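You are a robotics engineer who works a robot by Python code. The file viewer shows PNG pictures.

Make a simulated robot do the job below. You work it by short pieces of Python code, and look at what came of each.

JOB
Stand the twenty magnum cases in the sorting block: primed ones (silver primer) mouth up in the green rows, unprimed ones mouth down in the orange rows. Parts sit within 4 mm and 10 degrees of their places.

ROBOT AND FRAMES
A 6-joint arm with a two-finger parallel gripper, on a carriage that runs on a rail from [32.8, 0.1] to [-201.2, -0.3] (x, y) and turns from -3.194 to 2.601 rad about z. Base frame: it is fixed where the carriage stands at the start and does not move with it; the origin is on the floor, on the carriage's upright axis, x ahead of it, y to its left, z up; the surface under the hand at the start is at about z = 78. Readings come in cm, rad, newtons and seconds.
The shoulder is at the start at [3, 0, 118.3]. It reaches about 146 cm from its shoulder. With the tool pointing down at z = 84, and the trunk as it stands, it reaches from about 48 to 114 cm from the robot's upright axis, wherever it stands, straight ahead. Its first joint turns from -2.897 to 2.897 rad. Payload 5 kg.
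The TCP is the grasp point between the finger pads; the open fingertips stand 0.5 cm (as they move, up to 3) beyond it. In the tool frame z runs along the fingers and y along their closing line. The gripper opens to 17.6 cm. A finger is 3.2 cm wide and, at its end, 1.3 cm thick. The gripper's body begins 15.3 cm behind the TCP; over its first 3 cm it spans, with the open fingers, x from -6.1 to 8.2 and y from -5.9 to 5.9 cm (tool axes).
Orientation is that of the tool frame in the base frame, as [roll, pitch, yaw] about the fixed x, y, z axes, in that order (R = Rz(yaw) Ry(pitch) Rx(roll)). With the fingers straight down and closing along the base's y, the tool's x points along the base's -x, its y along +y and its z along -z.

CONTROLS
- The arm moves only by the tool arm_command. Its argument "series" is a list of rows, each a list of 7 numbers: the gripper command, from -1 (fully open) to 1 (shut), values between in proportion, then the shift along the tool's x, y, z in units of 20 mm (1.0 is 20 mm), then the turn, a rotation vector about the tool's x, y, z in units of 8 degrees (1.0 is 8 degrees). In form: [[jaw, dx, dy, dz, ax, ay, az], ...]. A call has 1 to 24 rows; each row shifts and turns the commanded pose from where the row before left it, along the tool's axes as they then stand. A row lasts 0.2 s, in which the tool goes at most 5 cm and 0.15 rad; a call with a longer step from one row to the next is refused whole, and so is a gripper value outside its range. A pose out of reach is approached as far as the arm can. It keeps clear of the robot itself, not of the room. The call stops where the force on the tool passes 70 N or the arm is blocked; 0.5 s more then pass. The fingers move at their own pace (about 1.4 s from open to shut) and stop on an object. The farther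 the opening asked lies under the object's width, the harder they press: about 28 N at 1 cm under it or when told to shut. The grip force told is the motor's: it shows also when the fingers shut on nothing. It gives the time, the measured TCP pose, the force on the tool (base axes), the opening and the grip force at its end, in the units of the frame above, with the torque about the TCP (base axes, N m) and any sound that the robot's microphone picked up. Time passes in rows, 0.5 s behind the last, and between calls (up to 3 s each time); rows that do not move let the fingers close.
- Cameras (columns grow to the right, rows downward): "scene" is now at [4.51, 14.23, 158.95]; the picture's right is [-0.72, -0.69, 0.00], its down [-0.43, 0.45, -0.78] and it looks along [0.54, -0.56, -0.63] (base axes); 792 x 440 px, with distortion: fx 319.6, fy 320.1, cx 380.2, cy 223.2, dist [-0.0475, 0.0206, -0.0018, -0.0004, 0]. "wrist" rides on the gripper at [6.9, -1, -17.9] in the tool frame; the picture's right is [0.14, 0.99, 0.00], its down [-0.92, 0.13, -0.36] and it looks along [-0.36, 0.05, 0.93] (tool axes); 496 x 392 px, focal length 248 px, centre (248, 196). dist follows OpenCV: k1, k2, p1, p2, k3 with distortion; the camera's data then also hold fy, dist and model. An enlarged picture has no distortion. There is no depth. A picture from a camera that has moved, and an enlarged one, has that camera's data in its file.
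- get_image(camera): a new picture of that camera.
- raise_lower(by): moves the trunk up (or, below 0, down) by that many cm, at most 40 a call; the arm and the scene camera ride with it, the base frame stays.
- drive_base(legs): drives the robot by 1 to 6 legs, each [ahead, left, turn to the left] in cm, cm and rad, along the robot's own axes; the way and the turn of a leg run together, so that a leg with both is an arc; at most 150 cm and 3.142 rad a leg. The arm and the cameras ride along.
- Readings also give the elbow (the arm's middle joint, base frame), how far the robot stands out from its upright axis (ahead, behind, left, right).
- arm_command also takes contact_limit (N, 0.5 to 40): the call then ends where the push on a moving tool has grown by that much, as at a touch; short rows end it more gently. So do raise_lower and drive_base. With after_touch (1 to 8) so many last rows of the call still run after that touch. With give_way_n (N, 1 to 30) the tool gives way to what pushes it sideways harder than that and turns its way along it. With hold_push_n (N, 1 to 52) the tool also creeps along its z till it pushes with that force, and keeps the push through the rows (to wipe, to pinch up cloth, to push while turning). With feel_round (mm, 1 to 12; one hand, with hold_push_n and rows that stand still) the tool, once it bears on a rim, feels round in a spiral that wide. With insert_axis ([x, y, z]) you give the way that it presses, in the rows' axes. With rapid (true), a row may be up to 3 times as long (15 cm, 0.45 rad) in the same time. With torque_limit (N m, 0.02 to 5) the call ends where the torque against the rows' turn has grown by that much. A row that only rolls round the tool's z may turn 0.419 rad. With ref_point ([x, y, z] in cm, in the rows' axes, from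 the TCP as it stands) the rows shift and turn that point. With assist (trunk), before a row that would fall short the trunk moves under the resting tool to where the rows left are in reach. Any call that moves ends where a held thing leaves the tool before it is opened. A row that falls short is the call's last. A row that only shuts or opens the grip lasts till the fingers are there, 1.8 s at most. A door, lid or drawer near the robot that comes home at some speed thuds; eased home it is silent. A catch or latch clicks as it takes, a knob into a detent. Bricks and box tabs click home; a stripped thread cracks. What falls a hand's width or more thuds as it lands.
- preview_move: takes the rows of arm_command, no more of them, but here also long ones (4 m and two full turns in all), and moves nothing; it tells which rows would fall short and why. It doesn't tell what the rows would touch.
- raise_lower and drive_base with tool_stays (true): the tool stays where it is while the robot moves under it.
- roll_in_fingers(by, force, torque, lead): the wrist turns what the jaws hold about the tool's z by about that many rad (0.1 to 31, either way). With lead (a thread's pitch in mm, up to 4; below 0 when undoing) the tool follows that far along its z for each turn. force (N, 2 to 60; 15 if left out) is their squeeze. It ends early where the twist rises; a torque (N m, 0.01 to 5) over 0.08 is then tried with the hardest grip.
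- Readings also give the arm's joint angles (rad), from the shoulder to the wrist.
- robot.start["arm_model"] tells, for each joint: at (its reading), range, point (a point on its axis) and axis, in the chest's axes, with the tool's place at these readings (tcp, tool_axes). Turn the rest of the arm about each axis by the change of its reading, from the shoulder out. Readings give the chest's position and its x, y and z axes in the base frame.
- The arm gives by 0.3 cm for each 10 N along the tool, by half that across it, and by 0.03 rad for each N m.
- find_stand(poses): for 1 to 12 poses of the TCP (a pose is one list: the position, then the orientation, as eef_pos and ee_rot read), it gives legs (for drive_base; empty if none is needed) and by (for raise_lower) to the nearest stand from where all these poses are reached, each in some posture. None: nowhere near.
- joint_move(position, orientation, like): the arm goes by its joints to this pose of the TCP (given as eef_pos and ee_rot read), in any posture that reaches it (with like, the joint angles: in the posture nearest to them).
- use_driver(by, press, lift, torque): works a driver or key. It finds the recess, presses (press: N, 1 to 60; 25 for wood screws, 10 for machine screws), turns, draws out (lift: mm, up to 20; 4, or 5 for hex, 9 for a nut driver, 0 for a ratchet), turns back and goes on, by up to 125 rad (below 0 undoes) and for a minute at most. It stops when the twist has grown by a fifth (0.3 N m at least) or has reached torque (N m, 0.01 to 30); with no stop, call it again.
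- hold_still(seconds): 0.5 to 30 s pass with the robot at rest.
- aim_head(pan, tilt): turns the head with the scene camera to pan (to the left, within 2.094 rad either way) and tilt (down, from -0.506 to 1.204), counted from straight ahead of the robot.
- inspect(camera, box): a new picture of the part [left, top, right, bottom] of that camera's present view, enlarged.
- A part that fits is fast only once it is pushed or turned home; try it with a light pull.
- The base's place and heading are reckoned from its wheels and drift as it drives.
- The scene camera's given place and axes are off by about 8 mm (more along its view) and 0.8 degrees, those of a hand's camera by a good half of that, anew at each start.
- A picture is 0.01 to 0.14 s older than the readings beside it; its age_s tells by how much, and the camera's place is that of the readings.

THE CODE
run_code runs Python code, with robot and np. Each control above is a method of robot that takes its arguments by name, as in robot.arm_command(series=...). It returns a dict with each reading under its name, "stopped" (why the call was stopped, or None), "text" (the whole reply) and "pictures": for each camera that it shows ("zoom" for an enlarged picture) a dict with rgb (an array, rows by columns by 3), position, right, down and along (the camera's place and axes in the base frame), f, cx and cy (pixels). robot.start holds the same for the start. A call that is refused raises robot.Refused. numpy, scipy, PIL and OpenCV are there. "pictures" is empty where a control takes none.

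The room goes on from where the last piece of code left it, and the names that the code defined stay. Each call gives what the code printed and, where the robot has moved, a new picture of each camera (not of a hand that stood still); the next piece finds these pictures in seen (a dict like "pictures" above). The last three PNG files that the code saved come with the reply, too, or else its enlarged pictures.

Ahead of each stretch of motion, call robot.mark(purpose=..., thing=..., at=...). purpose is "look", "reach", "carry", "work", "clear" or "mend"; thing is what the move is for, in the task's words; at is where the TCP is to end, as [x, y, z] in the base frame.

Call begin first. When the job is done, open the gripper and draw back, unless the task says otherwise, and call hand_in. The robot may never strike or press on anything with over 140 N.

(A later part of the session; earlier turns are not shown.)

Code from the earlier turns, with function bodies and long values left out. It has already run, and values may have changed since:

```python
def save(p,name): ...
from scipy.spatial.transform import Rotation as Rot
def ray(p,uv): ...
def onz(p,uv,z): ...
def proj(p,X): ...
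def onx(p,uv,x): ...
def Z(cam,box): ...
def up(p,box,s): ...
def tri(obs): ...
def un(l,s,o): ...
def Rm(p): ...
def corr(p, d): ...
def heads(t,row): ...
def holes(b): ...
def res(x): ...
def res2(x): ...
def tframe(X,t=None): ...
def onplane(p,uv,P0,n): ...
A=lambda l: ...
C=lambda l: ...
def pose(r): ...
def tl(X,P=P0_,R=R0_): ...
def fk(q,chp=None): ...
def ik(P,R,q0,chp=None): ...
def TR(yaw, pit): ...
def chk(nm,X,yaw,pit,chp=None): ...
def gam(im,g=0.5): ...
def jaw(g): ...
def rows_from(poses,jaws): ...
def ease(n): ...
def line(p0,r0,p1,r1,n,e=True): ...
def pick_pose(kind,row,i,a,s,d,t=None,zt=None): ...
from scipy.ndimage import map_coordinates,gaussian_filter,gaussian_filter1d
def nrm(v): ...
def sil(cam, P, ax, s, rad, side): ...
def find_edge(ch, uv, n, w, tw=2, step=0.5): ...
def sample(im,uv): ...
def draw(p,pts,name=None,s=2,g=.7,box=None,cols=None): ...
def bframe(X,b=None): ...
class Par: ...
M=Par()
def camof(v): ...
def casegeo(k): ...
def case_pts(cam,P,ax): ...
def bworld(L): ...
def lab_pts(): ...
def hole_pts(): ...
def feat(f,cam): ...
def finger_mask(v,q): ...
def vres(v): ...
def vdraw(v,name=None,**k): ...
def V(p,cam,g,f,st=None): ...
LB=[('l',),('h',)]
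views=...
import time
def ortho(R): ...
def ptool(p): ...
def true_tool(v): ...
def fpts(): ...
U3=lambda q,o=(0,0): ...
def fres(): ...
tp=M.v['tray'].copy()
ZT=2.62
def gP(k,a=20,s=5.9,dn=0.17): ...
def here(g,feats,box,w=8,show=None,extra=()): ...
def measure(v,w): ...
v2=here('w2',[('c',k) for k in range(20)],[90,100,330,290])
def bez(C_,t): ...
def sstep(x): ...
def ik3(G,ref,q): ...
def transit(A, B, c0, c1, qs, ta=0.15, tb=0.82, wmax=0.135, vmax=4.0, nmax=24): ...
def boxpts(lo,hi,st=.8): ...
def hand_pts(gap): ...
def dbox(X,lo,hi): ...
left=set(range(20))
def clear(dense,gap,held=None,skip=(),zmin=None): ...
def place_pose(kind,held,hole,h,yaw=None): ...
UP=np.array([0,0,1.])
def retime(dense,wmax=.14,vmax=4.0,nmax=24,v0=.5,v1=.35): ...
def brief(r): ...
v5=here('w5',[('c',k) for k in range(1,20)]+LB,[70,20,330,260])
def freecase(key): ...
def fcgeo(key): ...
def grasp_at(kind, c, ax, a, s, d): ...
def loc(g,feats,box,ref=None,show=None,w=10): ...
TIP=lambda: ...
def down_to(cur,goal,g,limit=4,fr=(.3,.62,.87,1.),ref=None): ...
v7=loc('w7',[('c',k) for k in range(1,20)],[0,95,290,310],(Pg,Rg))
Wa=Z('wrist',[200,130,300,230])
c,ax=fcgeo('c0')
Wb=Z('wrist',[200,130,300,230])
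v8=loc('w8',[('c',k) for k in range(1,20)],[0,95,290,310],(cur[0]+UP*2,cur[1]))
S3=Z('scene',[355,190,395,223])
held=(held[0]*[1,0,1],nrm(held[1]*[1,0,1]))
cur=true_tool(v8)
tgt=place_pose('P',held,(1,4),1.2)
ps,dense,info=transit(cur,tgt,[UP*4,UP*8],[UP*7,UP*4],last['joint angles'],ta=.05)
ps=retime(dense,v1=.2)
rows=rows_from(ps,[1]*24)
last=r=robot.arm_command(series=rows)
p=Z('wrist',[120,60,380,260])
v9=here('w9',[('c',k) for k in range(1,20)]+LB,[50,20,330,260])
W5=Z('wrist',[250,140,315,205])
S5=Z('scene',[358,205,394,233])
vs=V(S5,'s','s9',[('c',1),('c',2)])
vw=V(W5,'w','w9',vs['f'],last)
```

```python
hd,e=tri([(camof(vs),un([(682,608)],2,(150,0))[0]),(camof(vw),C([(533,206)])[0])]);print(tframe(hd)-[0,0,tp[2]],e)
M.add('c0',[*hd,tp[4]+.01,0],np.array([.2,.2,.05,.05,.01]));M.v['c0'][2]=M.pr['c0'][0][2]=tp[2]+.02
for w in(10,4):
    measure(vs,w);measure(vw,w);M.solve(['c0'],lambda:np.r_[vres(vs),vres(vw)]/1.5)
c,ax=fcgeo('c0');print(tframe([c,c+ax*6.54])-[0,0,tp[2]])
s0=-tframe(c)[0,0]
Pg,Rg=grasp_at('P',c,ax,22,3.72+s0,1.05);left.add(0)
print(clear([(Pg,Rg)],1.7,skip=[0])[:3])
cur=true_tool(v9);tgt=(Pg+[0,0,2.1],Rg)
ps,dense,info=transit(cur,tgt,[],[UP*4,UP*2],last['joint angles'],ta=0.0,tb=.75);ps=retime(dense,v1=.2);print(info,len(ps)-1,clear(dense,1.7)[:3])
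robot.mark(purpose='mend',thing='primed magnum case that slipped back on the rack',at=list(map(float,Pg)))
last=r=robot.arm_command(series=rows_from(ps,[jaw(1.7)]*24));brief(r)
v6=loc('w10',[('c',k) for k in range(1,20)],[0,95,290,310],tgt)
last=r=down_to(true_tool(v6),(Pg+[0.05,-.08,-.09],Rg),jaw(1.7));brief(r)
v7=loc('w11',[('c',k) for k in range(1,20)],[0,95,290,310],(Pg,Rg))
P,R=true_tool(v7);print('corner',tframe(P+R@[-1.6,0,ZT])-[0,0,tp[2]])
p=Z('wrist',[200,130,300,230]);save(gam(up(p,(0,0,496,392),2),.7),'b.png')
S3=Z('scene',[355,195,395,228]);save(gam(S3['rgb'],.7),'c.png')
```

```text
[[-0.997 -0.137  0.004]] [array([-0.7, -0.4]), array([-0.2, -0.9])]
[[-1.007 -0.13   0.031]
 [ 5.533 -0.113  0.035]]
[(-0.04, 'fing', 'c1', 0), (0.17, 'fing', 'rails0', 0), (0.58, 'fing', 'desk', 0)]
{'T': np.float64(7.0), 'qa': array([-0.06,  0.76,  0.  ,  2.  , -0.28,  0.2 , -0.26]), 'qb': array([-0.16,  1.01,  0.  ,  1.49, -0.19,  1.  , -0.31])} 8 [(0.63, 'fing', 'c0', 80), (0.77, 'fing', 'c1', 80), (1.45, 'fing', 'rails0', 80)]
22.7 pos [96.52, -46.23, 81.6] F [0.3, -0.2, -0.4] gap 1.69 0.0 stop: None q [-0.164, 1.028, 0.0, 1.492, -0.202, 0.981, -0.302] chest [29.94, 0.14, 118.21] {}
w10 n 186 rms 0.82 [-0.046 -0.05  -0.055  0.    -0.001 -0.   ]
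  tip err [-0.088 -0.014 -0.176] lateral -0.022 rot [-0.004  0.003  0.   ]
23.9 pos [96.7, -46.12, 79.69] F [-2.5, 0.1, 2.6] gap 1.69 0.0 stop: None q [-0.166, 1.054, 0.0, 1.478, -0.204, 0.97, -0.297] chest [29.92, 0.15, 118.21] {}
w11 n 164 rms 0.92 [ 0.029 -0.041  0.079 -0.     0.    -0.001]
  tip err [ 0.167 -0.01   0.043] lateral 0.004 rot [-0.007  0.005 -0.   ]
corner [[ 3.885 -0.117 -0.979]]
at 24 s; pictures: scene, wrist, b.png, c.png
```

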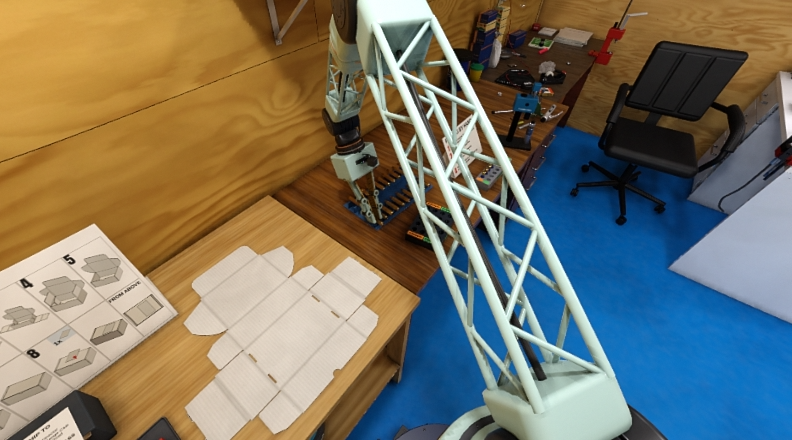

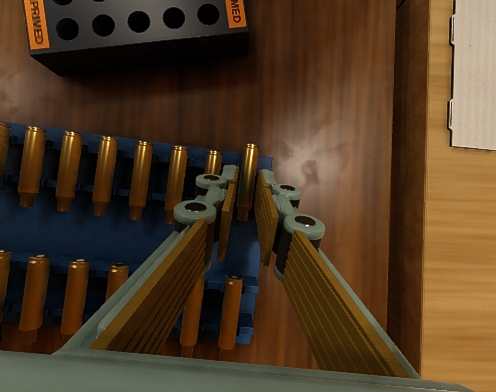

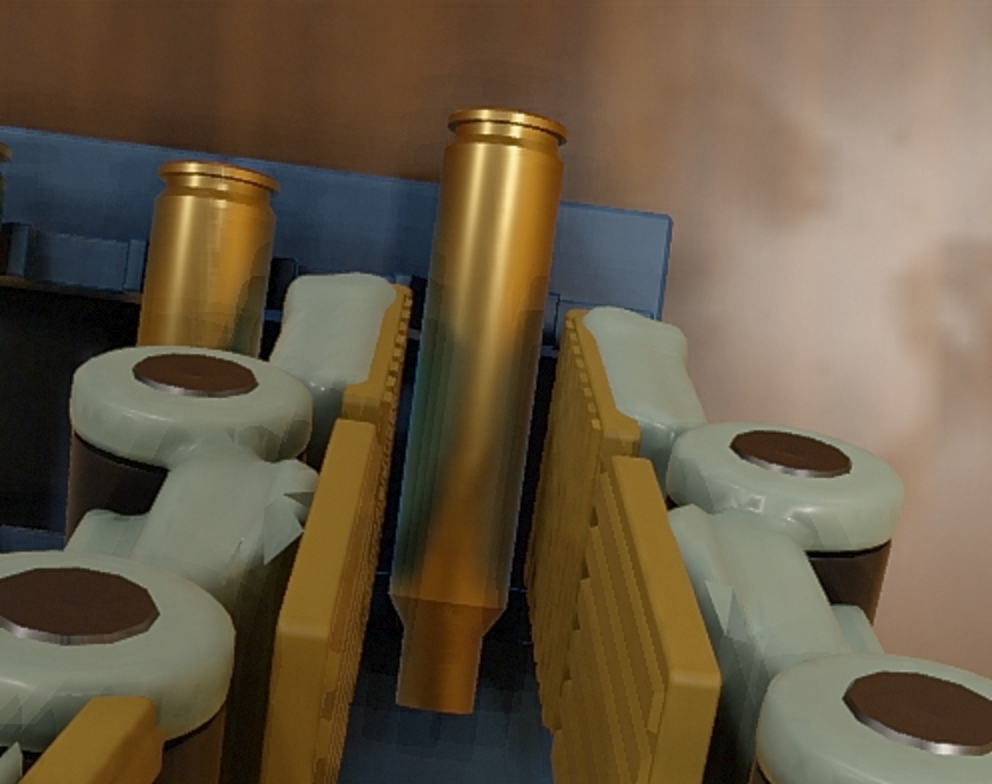

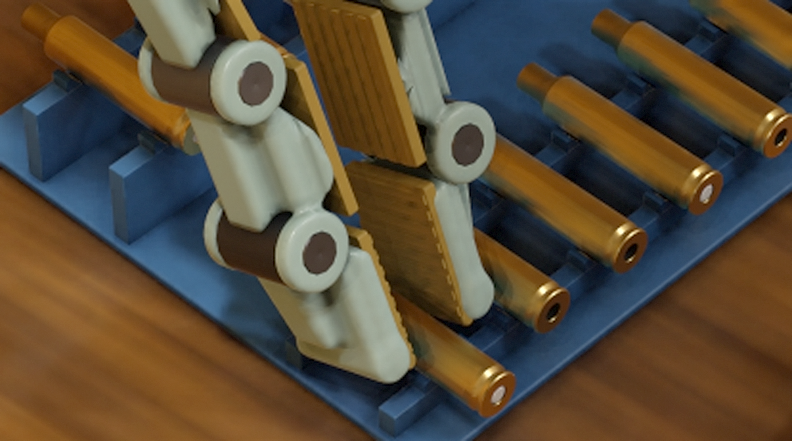

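```python
cur=true_tool(v7);d=np.array([-.15,.013,0])
last=r=robot.arm_command(series=rows_from([cur,(cur[0]+d,cur[1])],[jaw(1.7)])+[[1,0,0,0,0,0,0]]);brief(r)
Wa=Z('wrist',[200,130,300,230]);cur=(cur[0]+d,cur[1])
c,ax=fcgeo('c0');held=(cur[1].T@(c-cur[0]),cur[1].T@ax);print(held)
robot.mark(purpose='carry',thing='primed magnum case',at=list(map(float,place_pose('P',held,(1,4),-1.4)[0])))
hs=[0,.4,1.1,2,2.9,3.8,4.7,5.4,5.8]
last=r=robot.arm_command(series=rows_from([(cur[0]+UP*h,cur[1]) for h in hs],[1]*9));brief(r)
Wb=Z('wrist',[200,130,300,230]);save(gam(np.hstack([up(Wa,(0,0,496,392),2),up(Wb,(0,0,496,392),2)]),.7),'b.png')
v8=loc('w12',[('c',k) for k in range(1,20)],[0,95,290,310],(cur[0]+UP*5.8,cur[1]))
```

```text
24.6 pos [96.55, -46.12, 79.61] F [-0.7, 0.1, -0.2] gap 1.31 28.0 stop: None q [-0.164, 1.052, 0.0, 1.484, -0.206, 0.963, -0.297] chest [29.94, 0.15, 118.21] {}
(array([ 3.171, -0.008,  3.478]), array([-0.925,  0.   , -0.379]))
26.8 pos [96.39, -46.27, 85.33] F [-0.9, -0.2, -0.2] gap 1.31 28.0 stop: None q [-0.162, 0.984, 0.0, 1.492, -0.195, 1.025, -0.316] chest [29.93, 0.14, 118.21] {}
w12 n 226 rms 0.77 [ 0.002  0.027 -0.11   0.    -0.001 -0.002]
  tip err [-0.077 -0.061 -0.117] lateral -0.067 rot [ 0.006 -0.001  0.   ]
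at 27 s; pictures: scene, wrist, b.png
```

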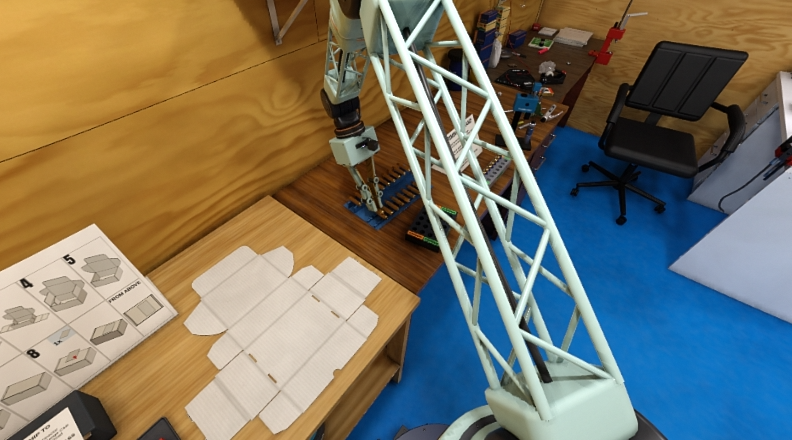

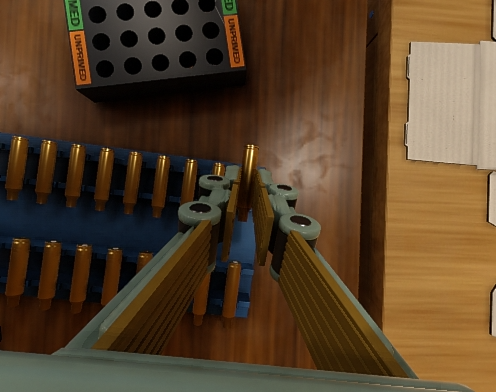

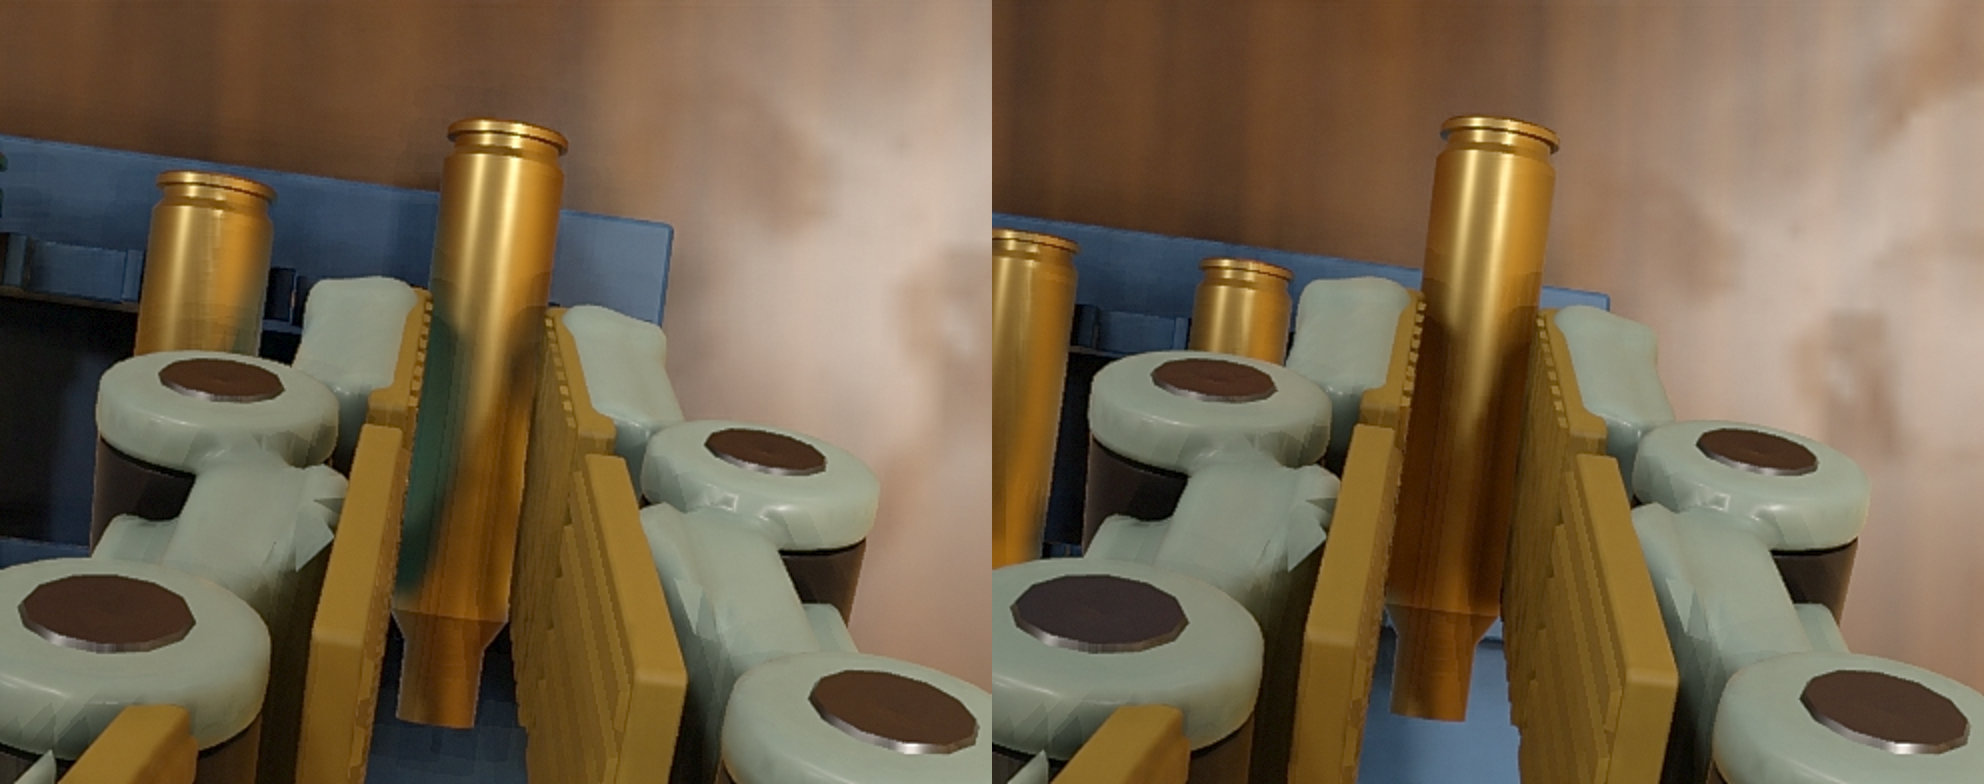

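```python
def ends(p):
    # head and mouth edge along the case's centre line, in px of the enlargement
    im=np.sqrt(p['rgb'].astype(float))*16;ch=im[...,0]-.9*im[...,2];lum=im.mean(2)
    return im
Wc=Z('wrist',[200,130,300,230])
last=r=robot.hold_still(seconds=1.0);brief(r)
Wd=Z('wrist',[200,130,300,230])
o=[gam(np.vstack([up(p,(205,40,305,100),5),up(p,(175,290,275,380),5)]),.7) for p in(Wa,Wb,Wc,Wd)]
save(np.hstack(o),'a.png')
```

```text
27.8 pos [96.39, -46.26, 85.33] F [0.1, -0.7, -0.5] gap 1.31 27.6 stop: None q [-0.162, 0.984, 0.0, 1.492, -0.195, 1.025, -0.316] chest [29.93, 0.15, 118.21] {}
at 28 s; pictures: scene, wrist, a.png
```

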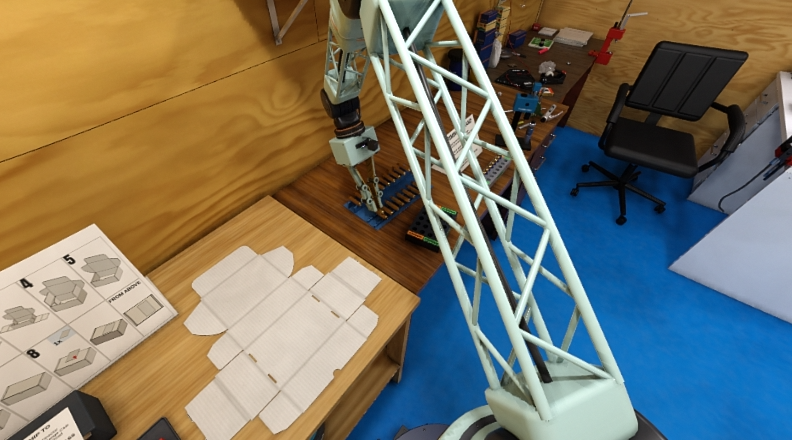

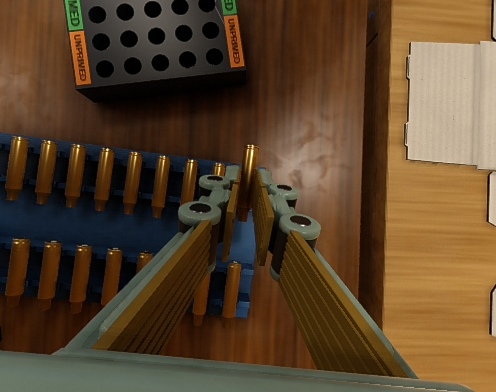

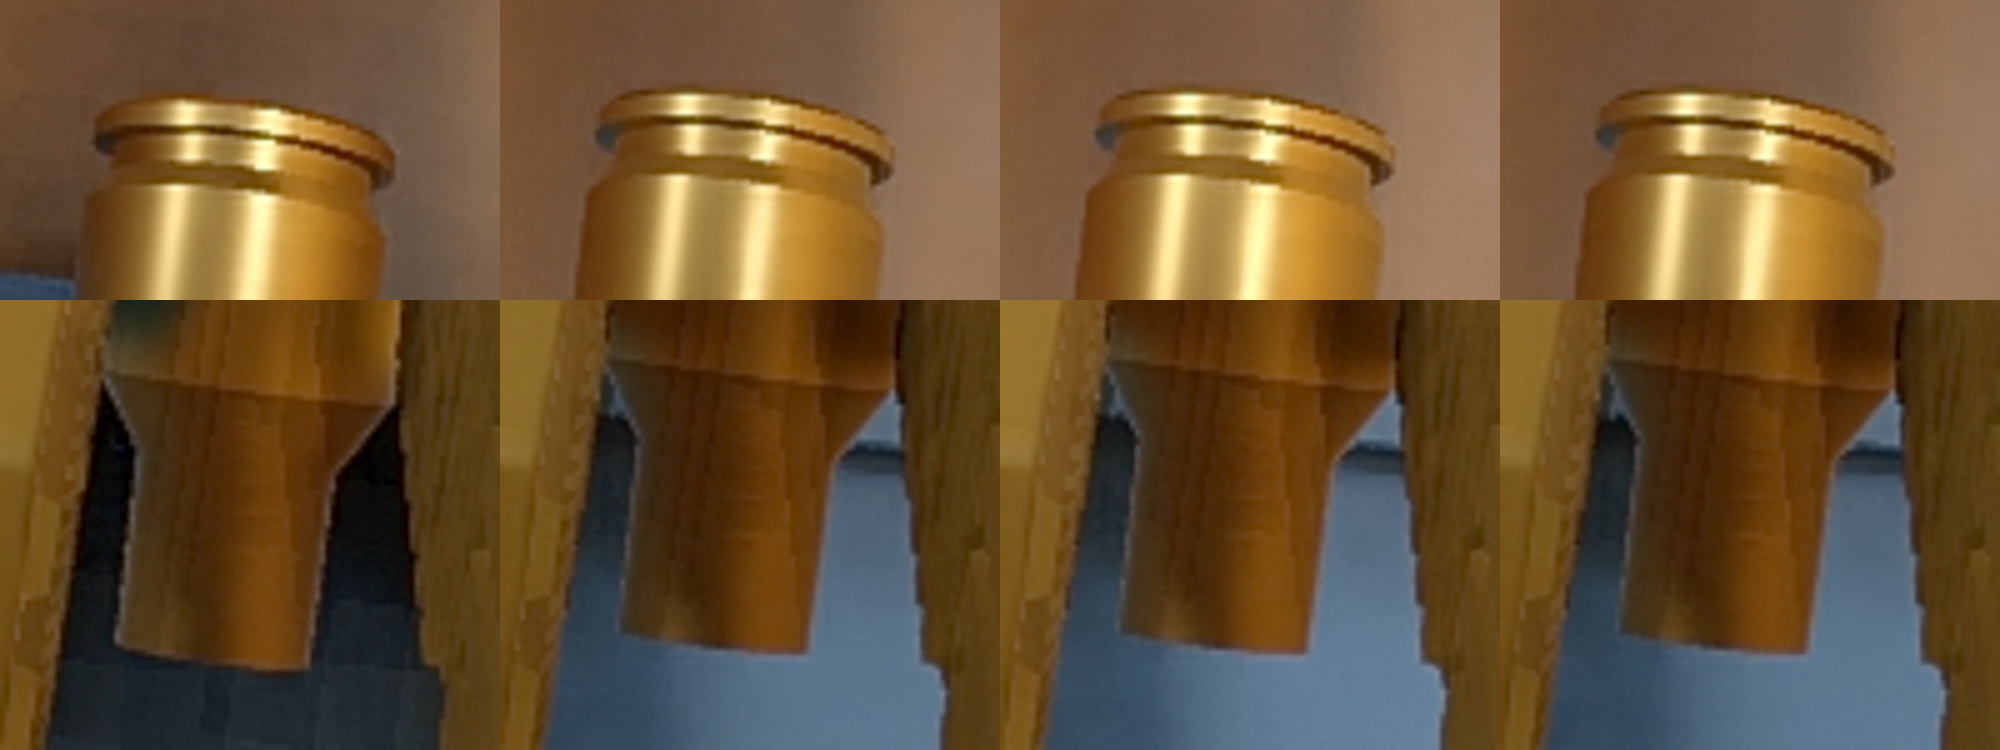

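```python
left.discard(0)
held=(held[0]*[1,0,1],nrm(held[1]*[1,0,1]))
cur=true_tool(v8);tgt=place_pose('P',held,(1,4),1.5)
ps,dense,info=transit(cur,tgt,[np.array([-4,0,2.]),np.array([-8,-3,4.])],[UP*6,UP*3],last['joint angles'],ta=0.0,tb=.88);ps=retime(dense,wmax=.09,v0=.4,v1=.2,nmax=48);print(info,len(ps)-1,clear(dense,1.32,held)[:4])
rows=rows_from(ps,[1]*48)
if len(rows)>24: rows=rows_from(retime(dense,wmax=.09,v0=.4,v1=.2,nmax=24),[1]*24)
A_=np.array(rows);print(np.linalg.norm(A_[:,1:4],axis=1)*2,np.linalg.norm(A_[:,4:],axis=1)*np.radians(8))
last=r=robot.arm_command(series=rows);brief(r)
p=Z('wrist',[120,60,380,260]);print(ptool(p)[0],tgt[0],Rot.from_matrix(ptool(p)[1]@tgt[1].T).as_rotvec());save(gam(up(p,(0,0,496,392),2),.6),'a.png')
S5=Z('scene',[395,190,475,260]);save(gam(S5['rgb'],.7),'b.png')
```

```text
{'T': np.float64(16.2), 'qa': array([-0.16,  0.98,  0.  ,  1.49, -0.19,  1.03, -0.32]), 'qb': array([ 0.43,  1.09,  0.  ,  2.45, -0.48, -1.53, -0.19])} 23 [(1.5, 'case', 'block', 80), (3.28, 'fing', 'block', 80), (4.15, 'fing', 'c1', 0), (4.54, 'case', 'desk', 80)]
[0.814 1.37  1.094 1.287 1.477 1.468 1.47  1.473 1.472 1.465 1.449 1.424 1.389 1.342 1.287 1.221 1.153 1.084 0.767 0.718 1.196 1.175 0.526] [0.002 0.049 0.086 0.087 0.087 0.087 0.087 0.087 0.087 0.087 0.087 0.087 0.087 0.087 0.087 0.087 0.087 0.087 0.087 0.084 0.042 0.    0.   ]
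32.8 pos [77.16, -60.79, 84.56] F [0.2, -0.5, -0.6] gap 1.31 27.4 stop: None q [0.435, 1.129, 0.0, 2.428, -0.487, -1.552, -0.208] chest [29.94, 0.13, 118.21] {}
[ 77.272 -60.741  84.853] [ 77.022 -60.824  85.003] [-0.004 -0.003  0.003]
at 33 s; pictures: scene, wrist, a.png, b.png
```

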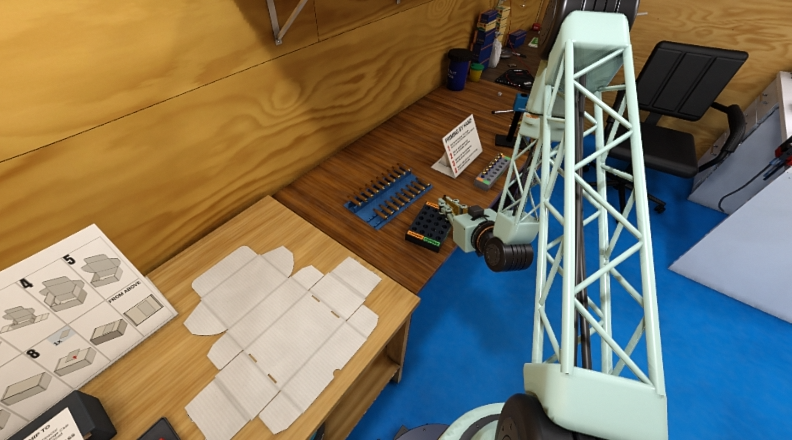

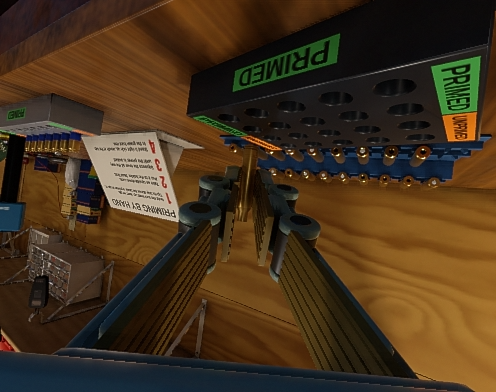

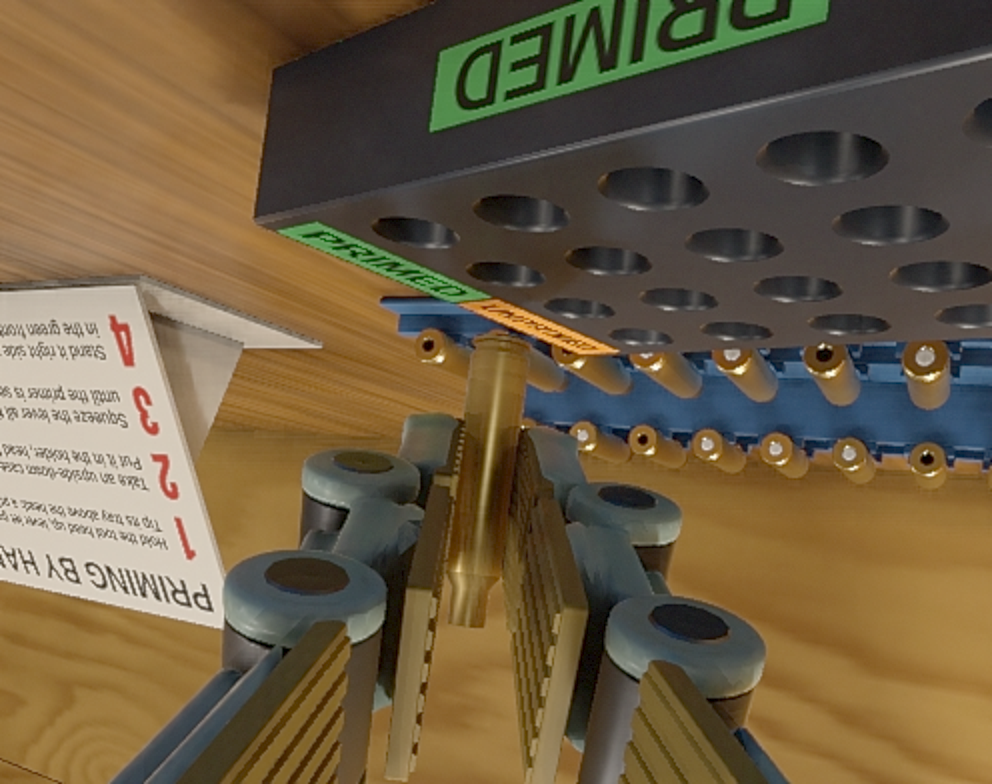

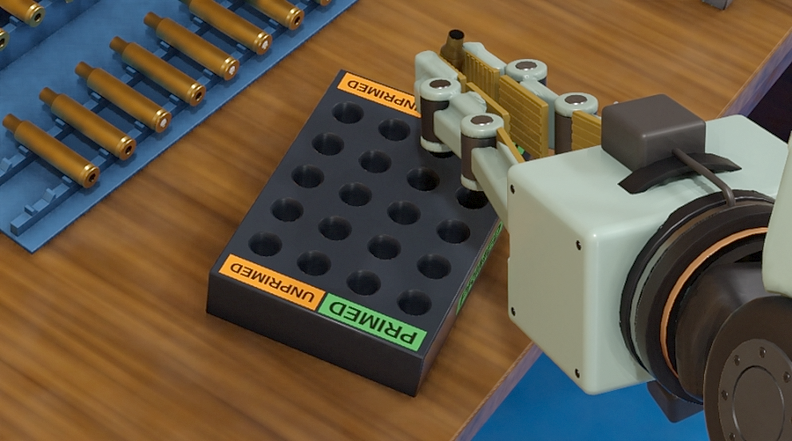

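```python
Wh=Z('wrist',[222,115,284,164]);Wm=Z('wrist',[205,135,295,230]);Sm=Z('scene',[425,188,465,218])
def rot180(im): return im[::-1,::-1].copy()
save(gam(up(Wh,(0,0,496,392),3),.55),'a.png');save(gam(up(Wm,(100,0,400,392),3),.55),'b.png');save(gam(up(Sm,(100,0,700,441),2),.7),'c.png')
print(Wh['f'],Wm['f'],Sm['f'])
```

```text
1983.2 1022.9 4681.4
at 33 s; pictures: a.png, b.png, c.png
```

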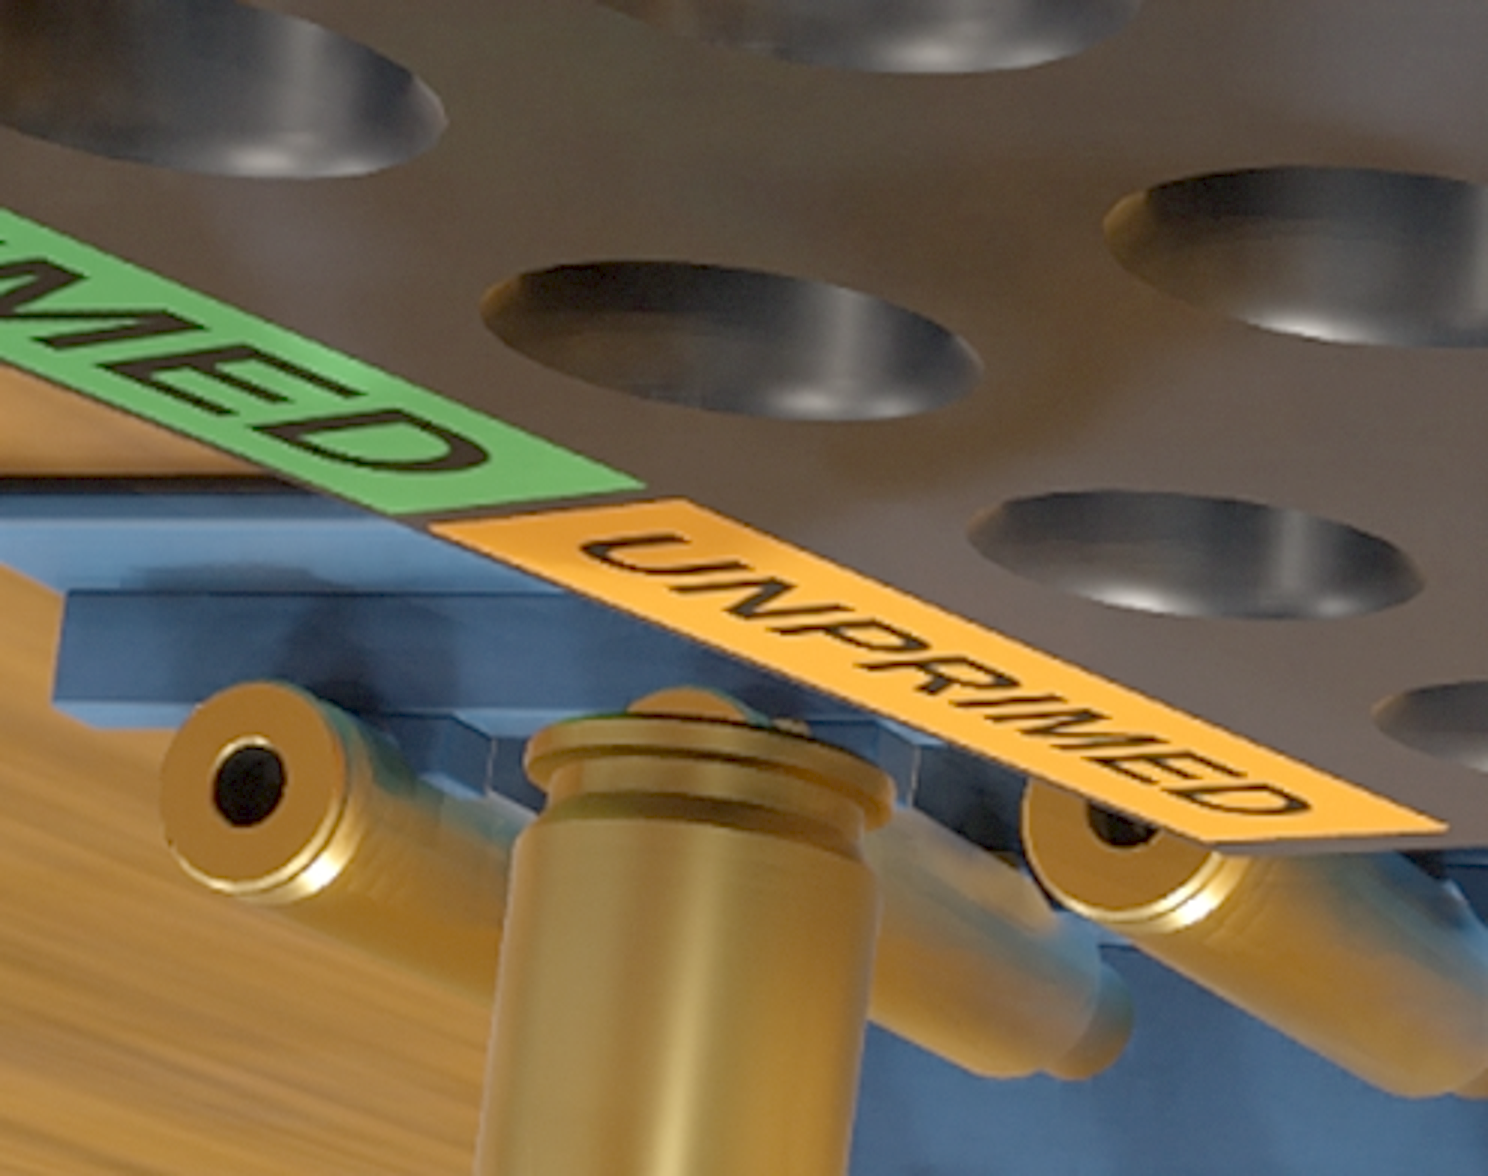

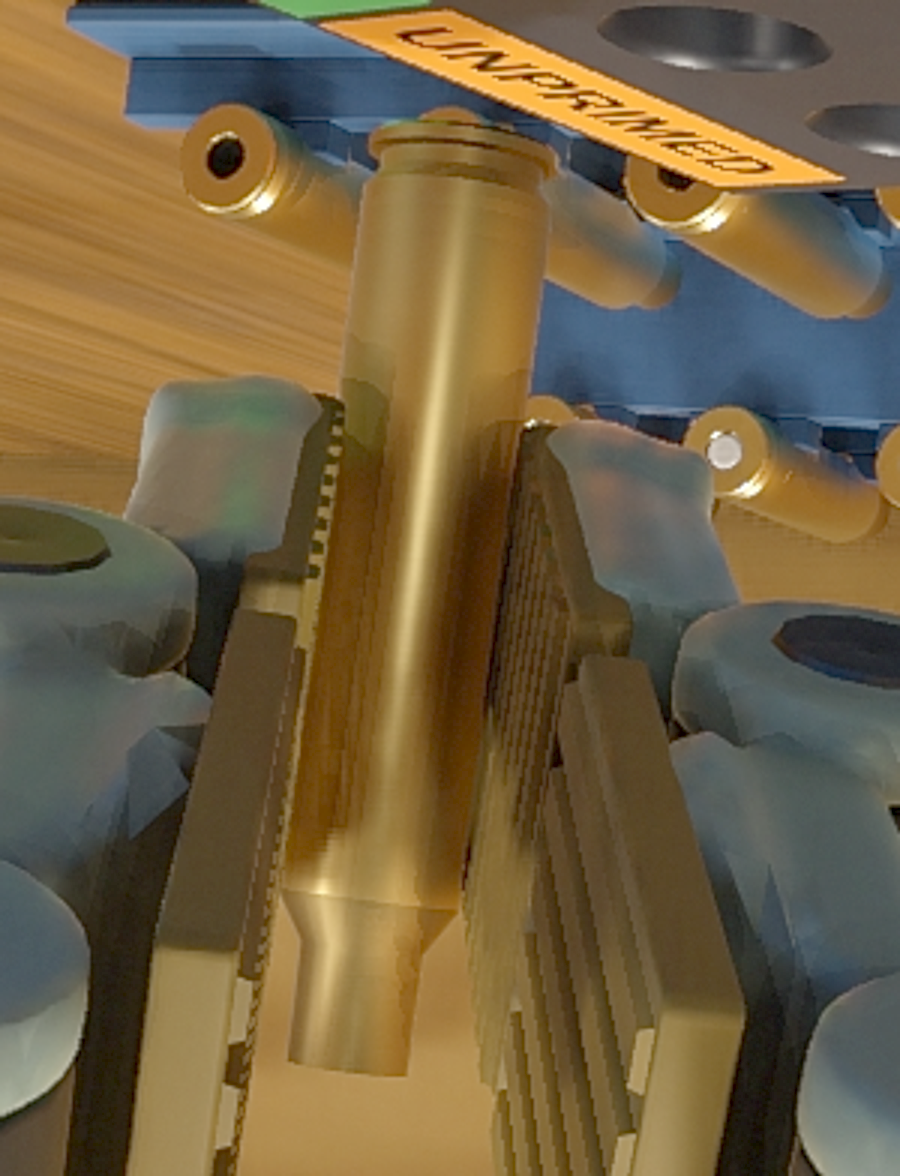

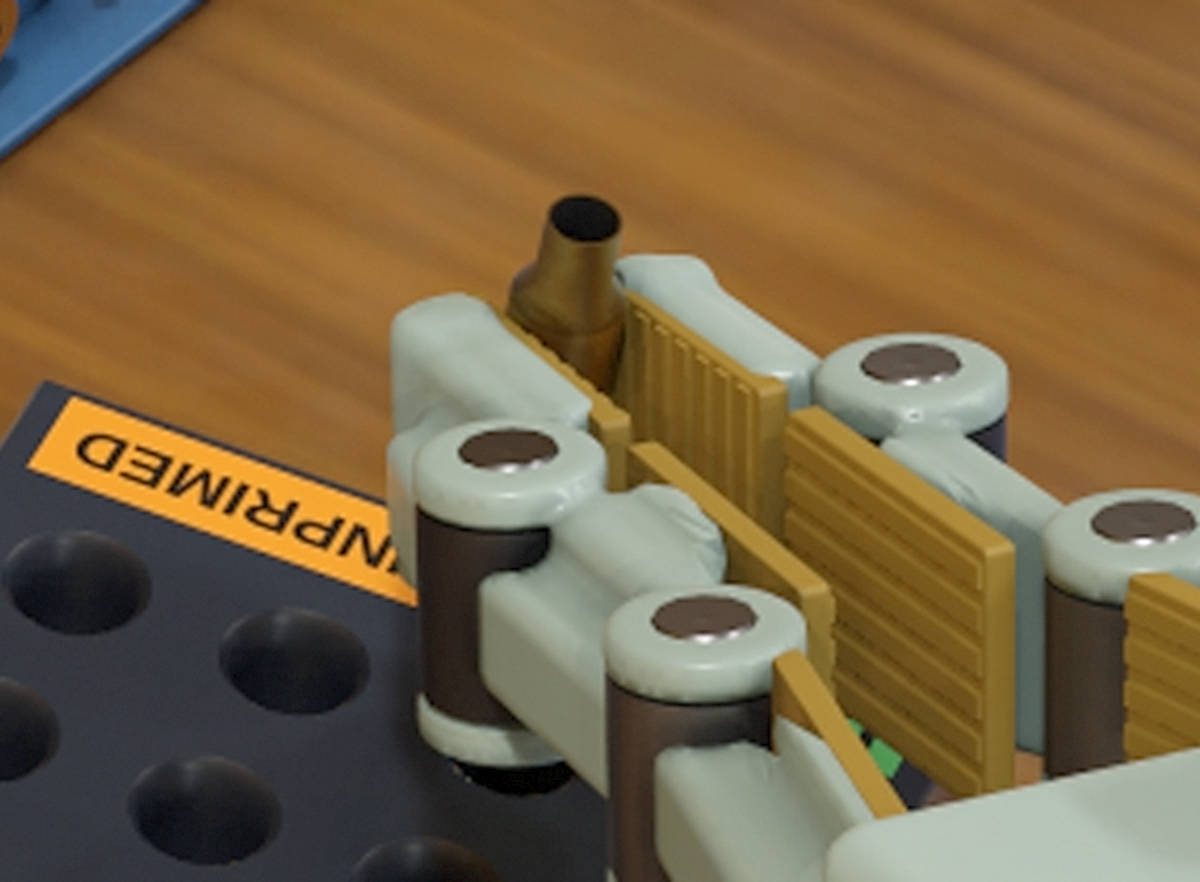

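```python
def find_edge_c(im,uv,n,w,tw=1,step=.5,sig=.8):
    t=np.arange(-w,w+1e-6,step);tg=np.c_[-n[:,1],n[:,0]];g2=0
    for c in range(3):
        pr=0
        for k in range(-tw,tw+1):
            q=uv[:,None,:]+t[None,:,None]*n[:,None,:]+k*tg[:,None,:];pr=pr+map_coordinates(im[...,c],[q[...,1],q[...,0]],order=1,mode='nearest')
        g2=g2+(gaussian_filter1d(pr/(2*tw+1),sig/step,axis=1,order=1,mode='nearest')/step)**2
    g=np.sqrt(g2);j=np.clip((g*np.exp(-.5*(t/(w*.9))**2)).argmax(1),1,len(t)-2);i=np.arange(len(uv))
    for _ in range(2): j=np.clip(j+(g[i,j+1]>g[i,j])-1*(g[i,j-1]>g[i,j]),1,len(t)-2)
    a_,b_,c_=g[i,j-1],g[i,j],g[i,j+1];off=t[j]+np.clip(.5*(a_-c_)/(a_-2*b_+c_-1e-9),-1,1)*step
    ok=(j>1)&(j<len(t)-2)&(uv[:,0]>3)&(uv[:,1]>3)&(uv[:,0]<im.shape[1]-4)&(uv[:,1]<im.shape[0]-4)
    return off,np.where(ok,b_,0)
def measure(v,w):
    q=camof(v);im=q['rgb'].astype(float);v['m']=[];mk=finger_mask(v,q)
    lum=np.sqrt(im.mean(2))*16;sq=np.sqrt(im)*16;rb=sq[...,0]-sq[...,2]*.9
    for f in v['f']:
        X,T,In=feat(f,q['position']);uv=proj(q,X);t=nrm(proj(q,X+.01*T)-uv);n=np.c_[-t[:,1],t[:,0]]
        n*=np.sign(np.sum(n*(uv-proj(q,In)),1))[:,None]
        if f[0] in'hy': off,st=find_edge_c(im,uv,n,w,tw=1)
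        else: off,st=find_edge({'c':rb,'x':rb,'l':lum}[f[0]],uv,n,w,tw=2)
        e=uv+off[:,None]*n;ci,co=sample(im,e-2.5*n),sample(im,e+3*n)
        if f[0] in'cx': ok=(st>7)&(ci[:,0]>1.25*ci[:,2])&(co[:,0]<1.25*co[:,2]+4)
        elif f[0]=='l': ok=(st>12)&(ci.max(1)>60)&(ci[:,2]<.75*ci.max(1))&(np.ptp(co,axis=1)<25)
        elif f[0]=='h': ok=(st>3)&(np.ptp(ci,axis=1)<16)&(np.ptp(co,axis=1)<18)
        else: ok=st>4
        if f[0]!='y':
            ii=np.clip(e.round().astype(int),0,[im.shape[1]-1,im.shape[0]-1]);ok&=mk[ii[:,1],ii[:,0]]==0
        if ok.sum(): v['m'].append((f,np.where(ok)[0],e[ok],n[ok]))
pA=Z('wrist',[180,40,496,190]);vP=V(pA,'w','w13',LB,last);vP['tool']=ptool(pA);vP['m']=[]
vdraw(vP,'a.png',s=3)
```

```text
at 33 s; pictures: a.png
```

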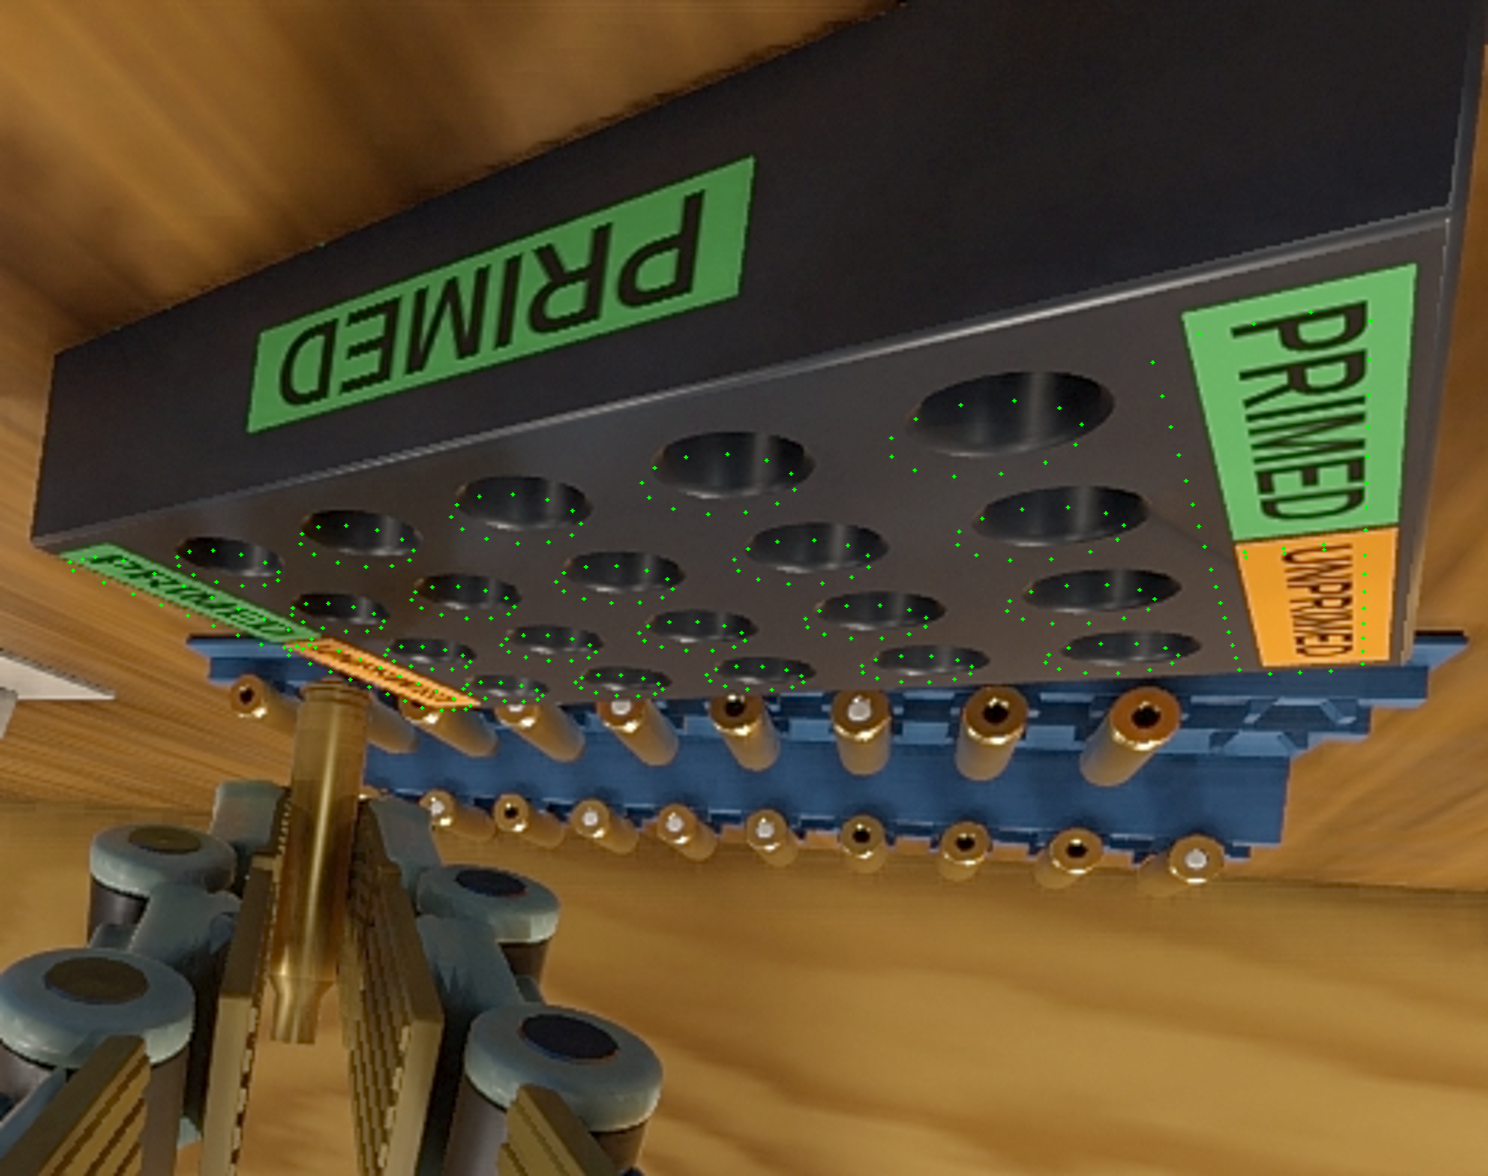

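```python
Lc=np.array([(-1.3,-1.54),(-1.3,-2.95),(4.1,-2.95),(4.1,-1.54),(9.7,-1.54),(9.7,-2.95),(-1.3,14.15),(-1.3,12.74),(9.7,12.74)])
uc=un([(1181,313),(1416,263),(1396,527),(1231,541),(1262,666),(1387,660),(60,556),(110,544),(482,704)],3,(0,0))
M.pr['w13'][1][:]=[1,1,1,.005,.005,.005]
M.solve(['w13'],lambda:(proj(camof(vP),bworld(Lc))-uc).ravel(),show=True)
vP2=V(Z('wrist',[190,85,330,175]),'w','w13',LB,last);vP2['tool']=ptool(vP2['p'])
for w in(4,3):
    measure(vP,w);measure(vP2,w);M.solve(['w13'],lambda:np.r_[vres(vP),vres(vP2)],show=True)
print(np.std(vres(vP)),np.std(vres(vP2)))
vdraw(vP,'a.png',s=3);vdraw(vP2,'b.png',s=3)
allv=views+[v2,v5,v9,v8,vP,vP2]
for v in allv: measure(v,3)
gs=sorted(set(v['g'] for v in allv))
for g in gs: M.pr[g][1][:]=[.08,.08,.08,.001,.001,.001] if g[0]=='w' else [.04,.04,.04,.001,.001,.001]
t0=time.time()
z=M.solve(['ds','dw','tray','blk','case','lab','fing']+gs,lambda:np.r_[np.concatenate([vres(v) for v in allv])/1.5,fres()],show=True)
print(time.time()-t0,[(len(vres(v)),round(float(np.std(vres(v))),2)) for v in allv])
```

```text
w13 [-0.045  0.145  0.314  0.004 -0.001 -0.001] +- [0.053 0.047 0.032 0.003 0.002 0.002]
w13 [-0.067  0.146  0.324  0.004 -0.001  0.001] +- [0.022 0.014 0.01  0.001 0.001 0.001]
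w13 [-0.074  0.149  0.325  0.004 -0.001  0.002] +- [0.023 0.014 0.01  0.001 0.001 0.001]
0.6925172445686896 0.8761948984867801
ds [-0.445  0.154 -1.273  0.021 -0.002 -0.005] +- [0.136 0.117 0.114 0.001 0.001 0.001]
dw [ 0.096 -0.01  -0.136  0.     0.004  0.004] +- [0.016 0.038 0.065 0.001 0.001 0.001]
tray [ 93.301 -46.06   77.553  79.337  -0.086   2.997  10.033] +- [0.041 0.035 0.067 0.068 0.001 0.002 0.015]
blk [ 73.827 -51.391  79.042   0.18    2.796   2.797] +- [0.041 0.04  0.067 0.001 0.002 0.002]
case [0.704 0.67  0.404 6.537 5.35 ] +- [0.004 0.004 0.005 0.011 0.1  ]
lab [0.095 5.502 7.132 8.547 0.877] +- [0.01  0.009 0.006 0.007 0.002]
fing [ 1.724  2.696 -1.774  2.824 -6.775  1.56   1.361 -6.386  1.571  1.022  2.756] +- [0.023 0.011 0.075 0.011 0.075 0.014 0.013 0.079 0.028 0.024 0.087]
s0 [-0.   -0.01 -0.   -0.   -0.    0.  ] +- [0.038 0.038 0.039 0.001 0.001 0.001]
s1 [-0.003  0.011 -0.003  0.     0.    -0.   ] +- [0.038 0.038 0.039 0.001 0.001 0.001]
w0 [-0.004 -0.068 -0.039 -0.001  0.     0.001] +- [0.049 0.047 0.039 0.001 0.001 0.001]
w1 [-0.031  0.044  0.098 -0.     0.001 -0.   ] +- [0.038 0.043 0.036 0.001 0.001 0.001]
w12 [ 0.007  0.043 -0.032  0.    -0.    -0.001] +- [0.04  0.046 0.044 0.001 0.001 0.001]
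w13 [-0.028 -0.044  0.03   0.001 -0.001  0.001] +- [0.039 0.053 0.065 0.001 0.001 0.001]
w2 [-0.047 -0.05  -0.077  0.    -0.     0.   ] +- [0.04  0.045 0.044 0.001 0.001 0.001]
w5 [ 0.017 -0.029  0.055  0.     0.001 -0.   ] +- [0.039 0.042 0.041 0.001 0.001 0.001]
w9 [ 0.041  0.056 -0.067 -0.001 -0.001  0.   ] +- [0.039 0.042 0.041 0.001 0.001 0.001]
67.06152200698853 [(412, 0.5), (302, 0.45), (225, 0.64), (421, 0.48), (169, 0.48), (288, 0.44), (149, 0.95), (296, 0.66), (35, 0.87), (213, 0.27), (235, 0.5), (115, 0.77), (345, 0.52), (351, 0.52), (227, 0.66), (246, 0.7), (90, 0.8)]
at 33 s; pictures: a.png, b.png
```

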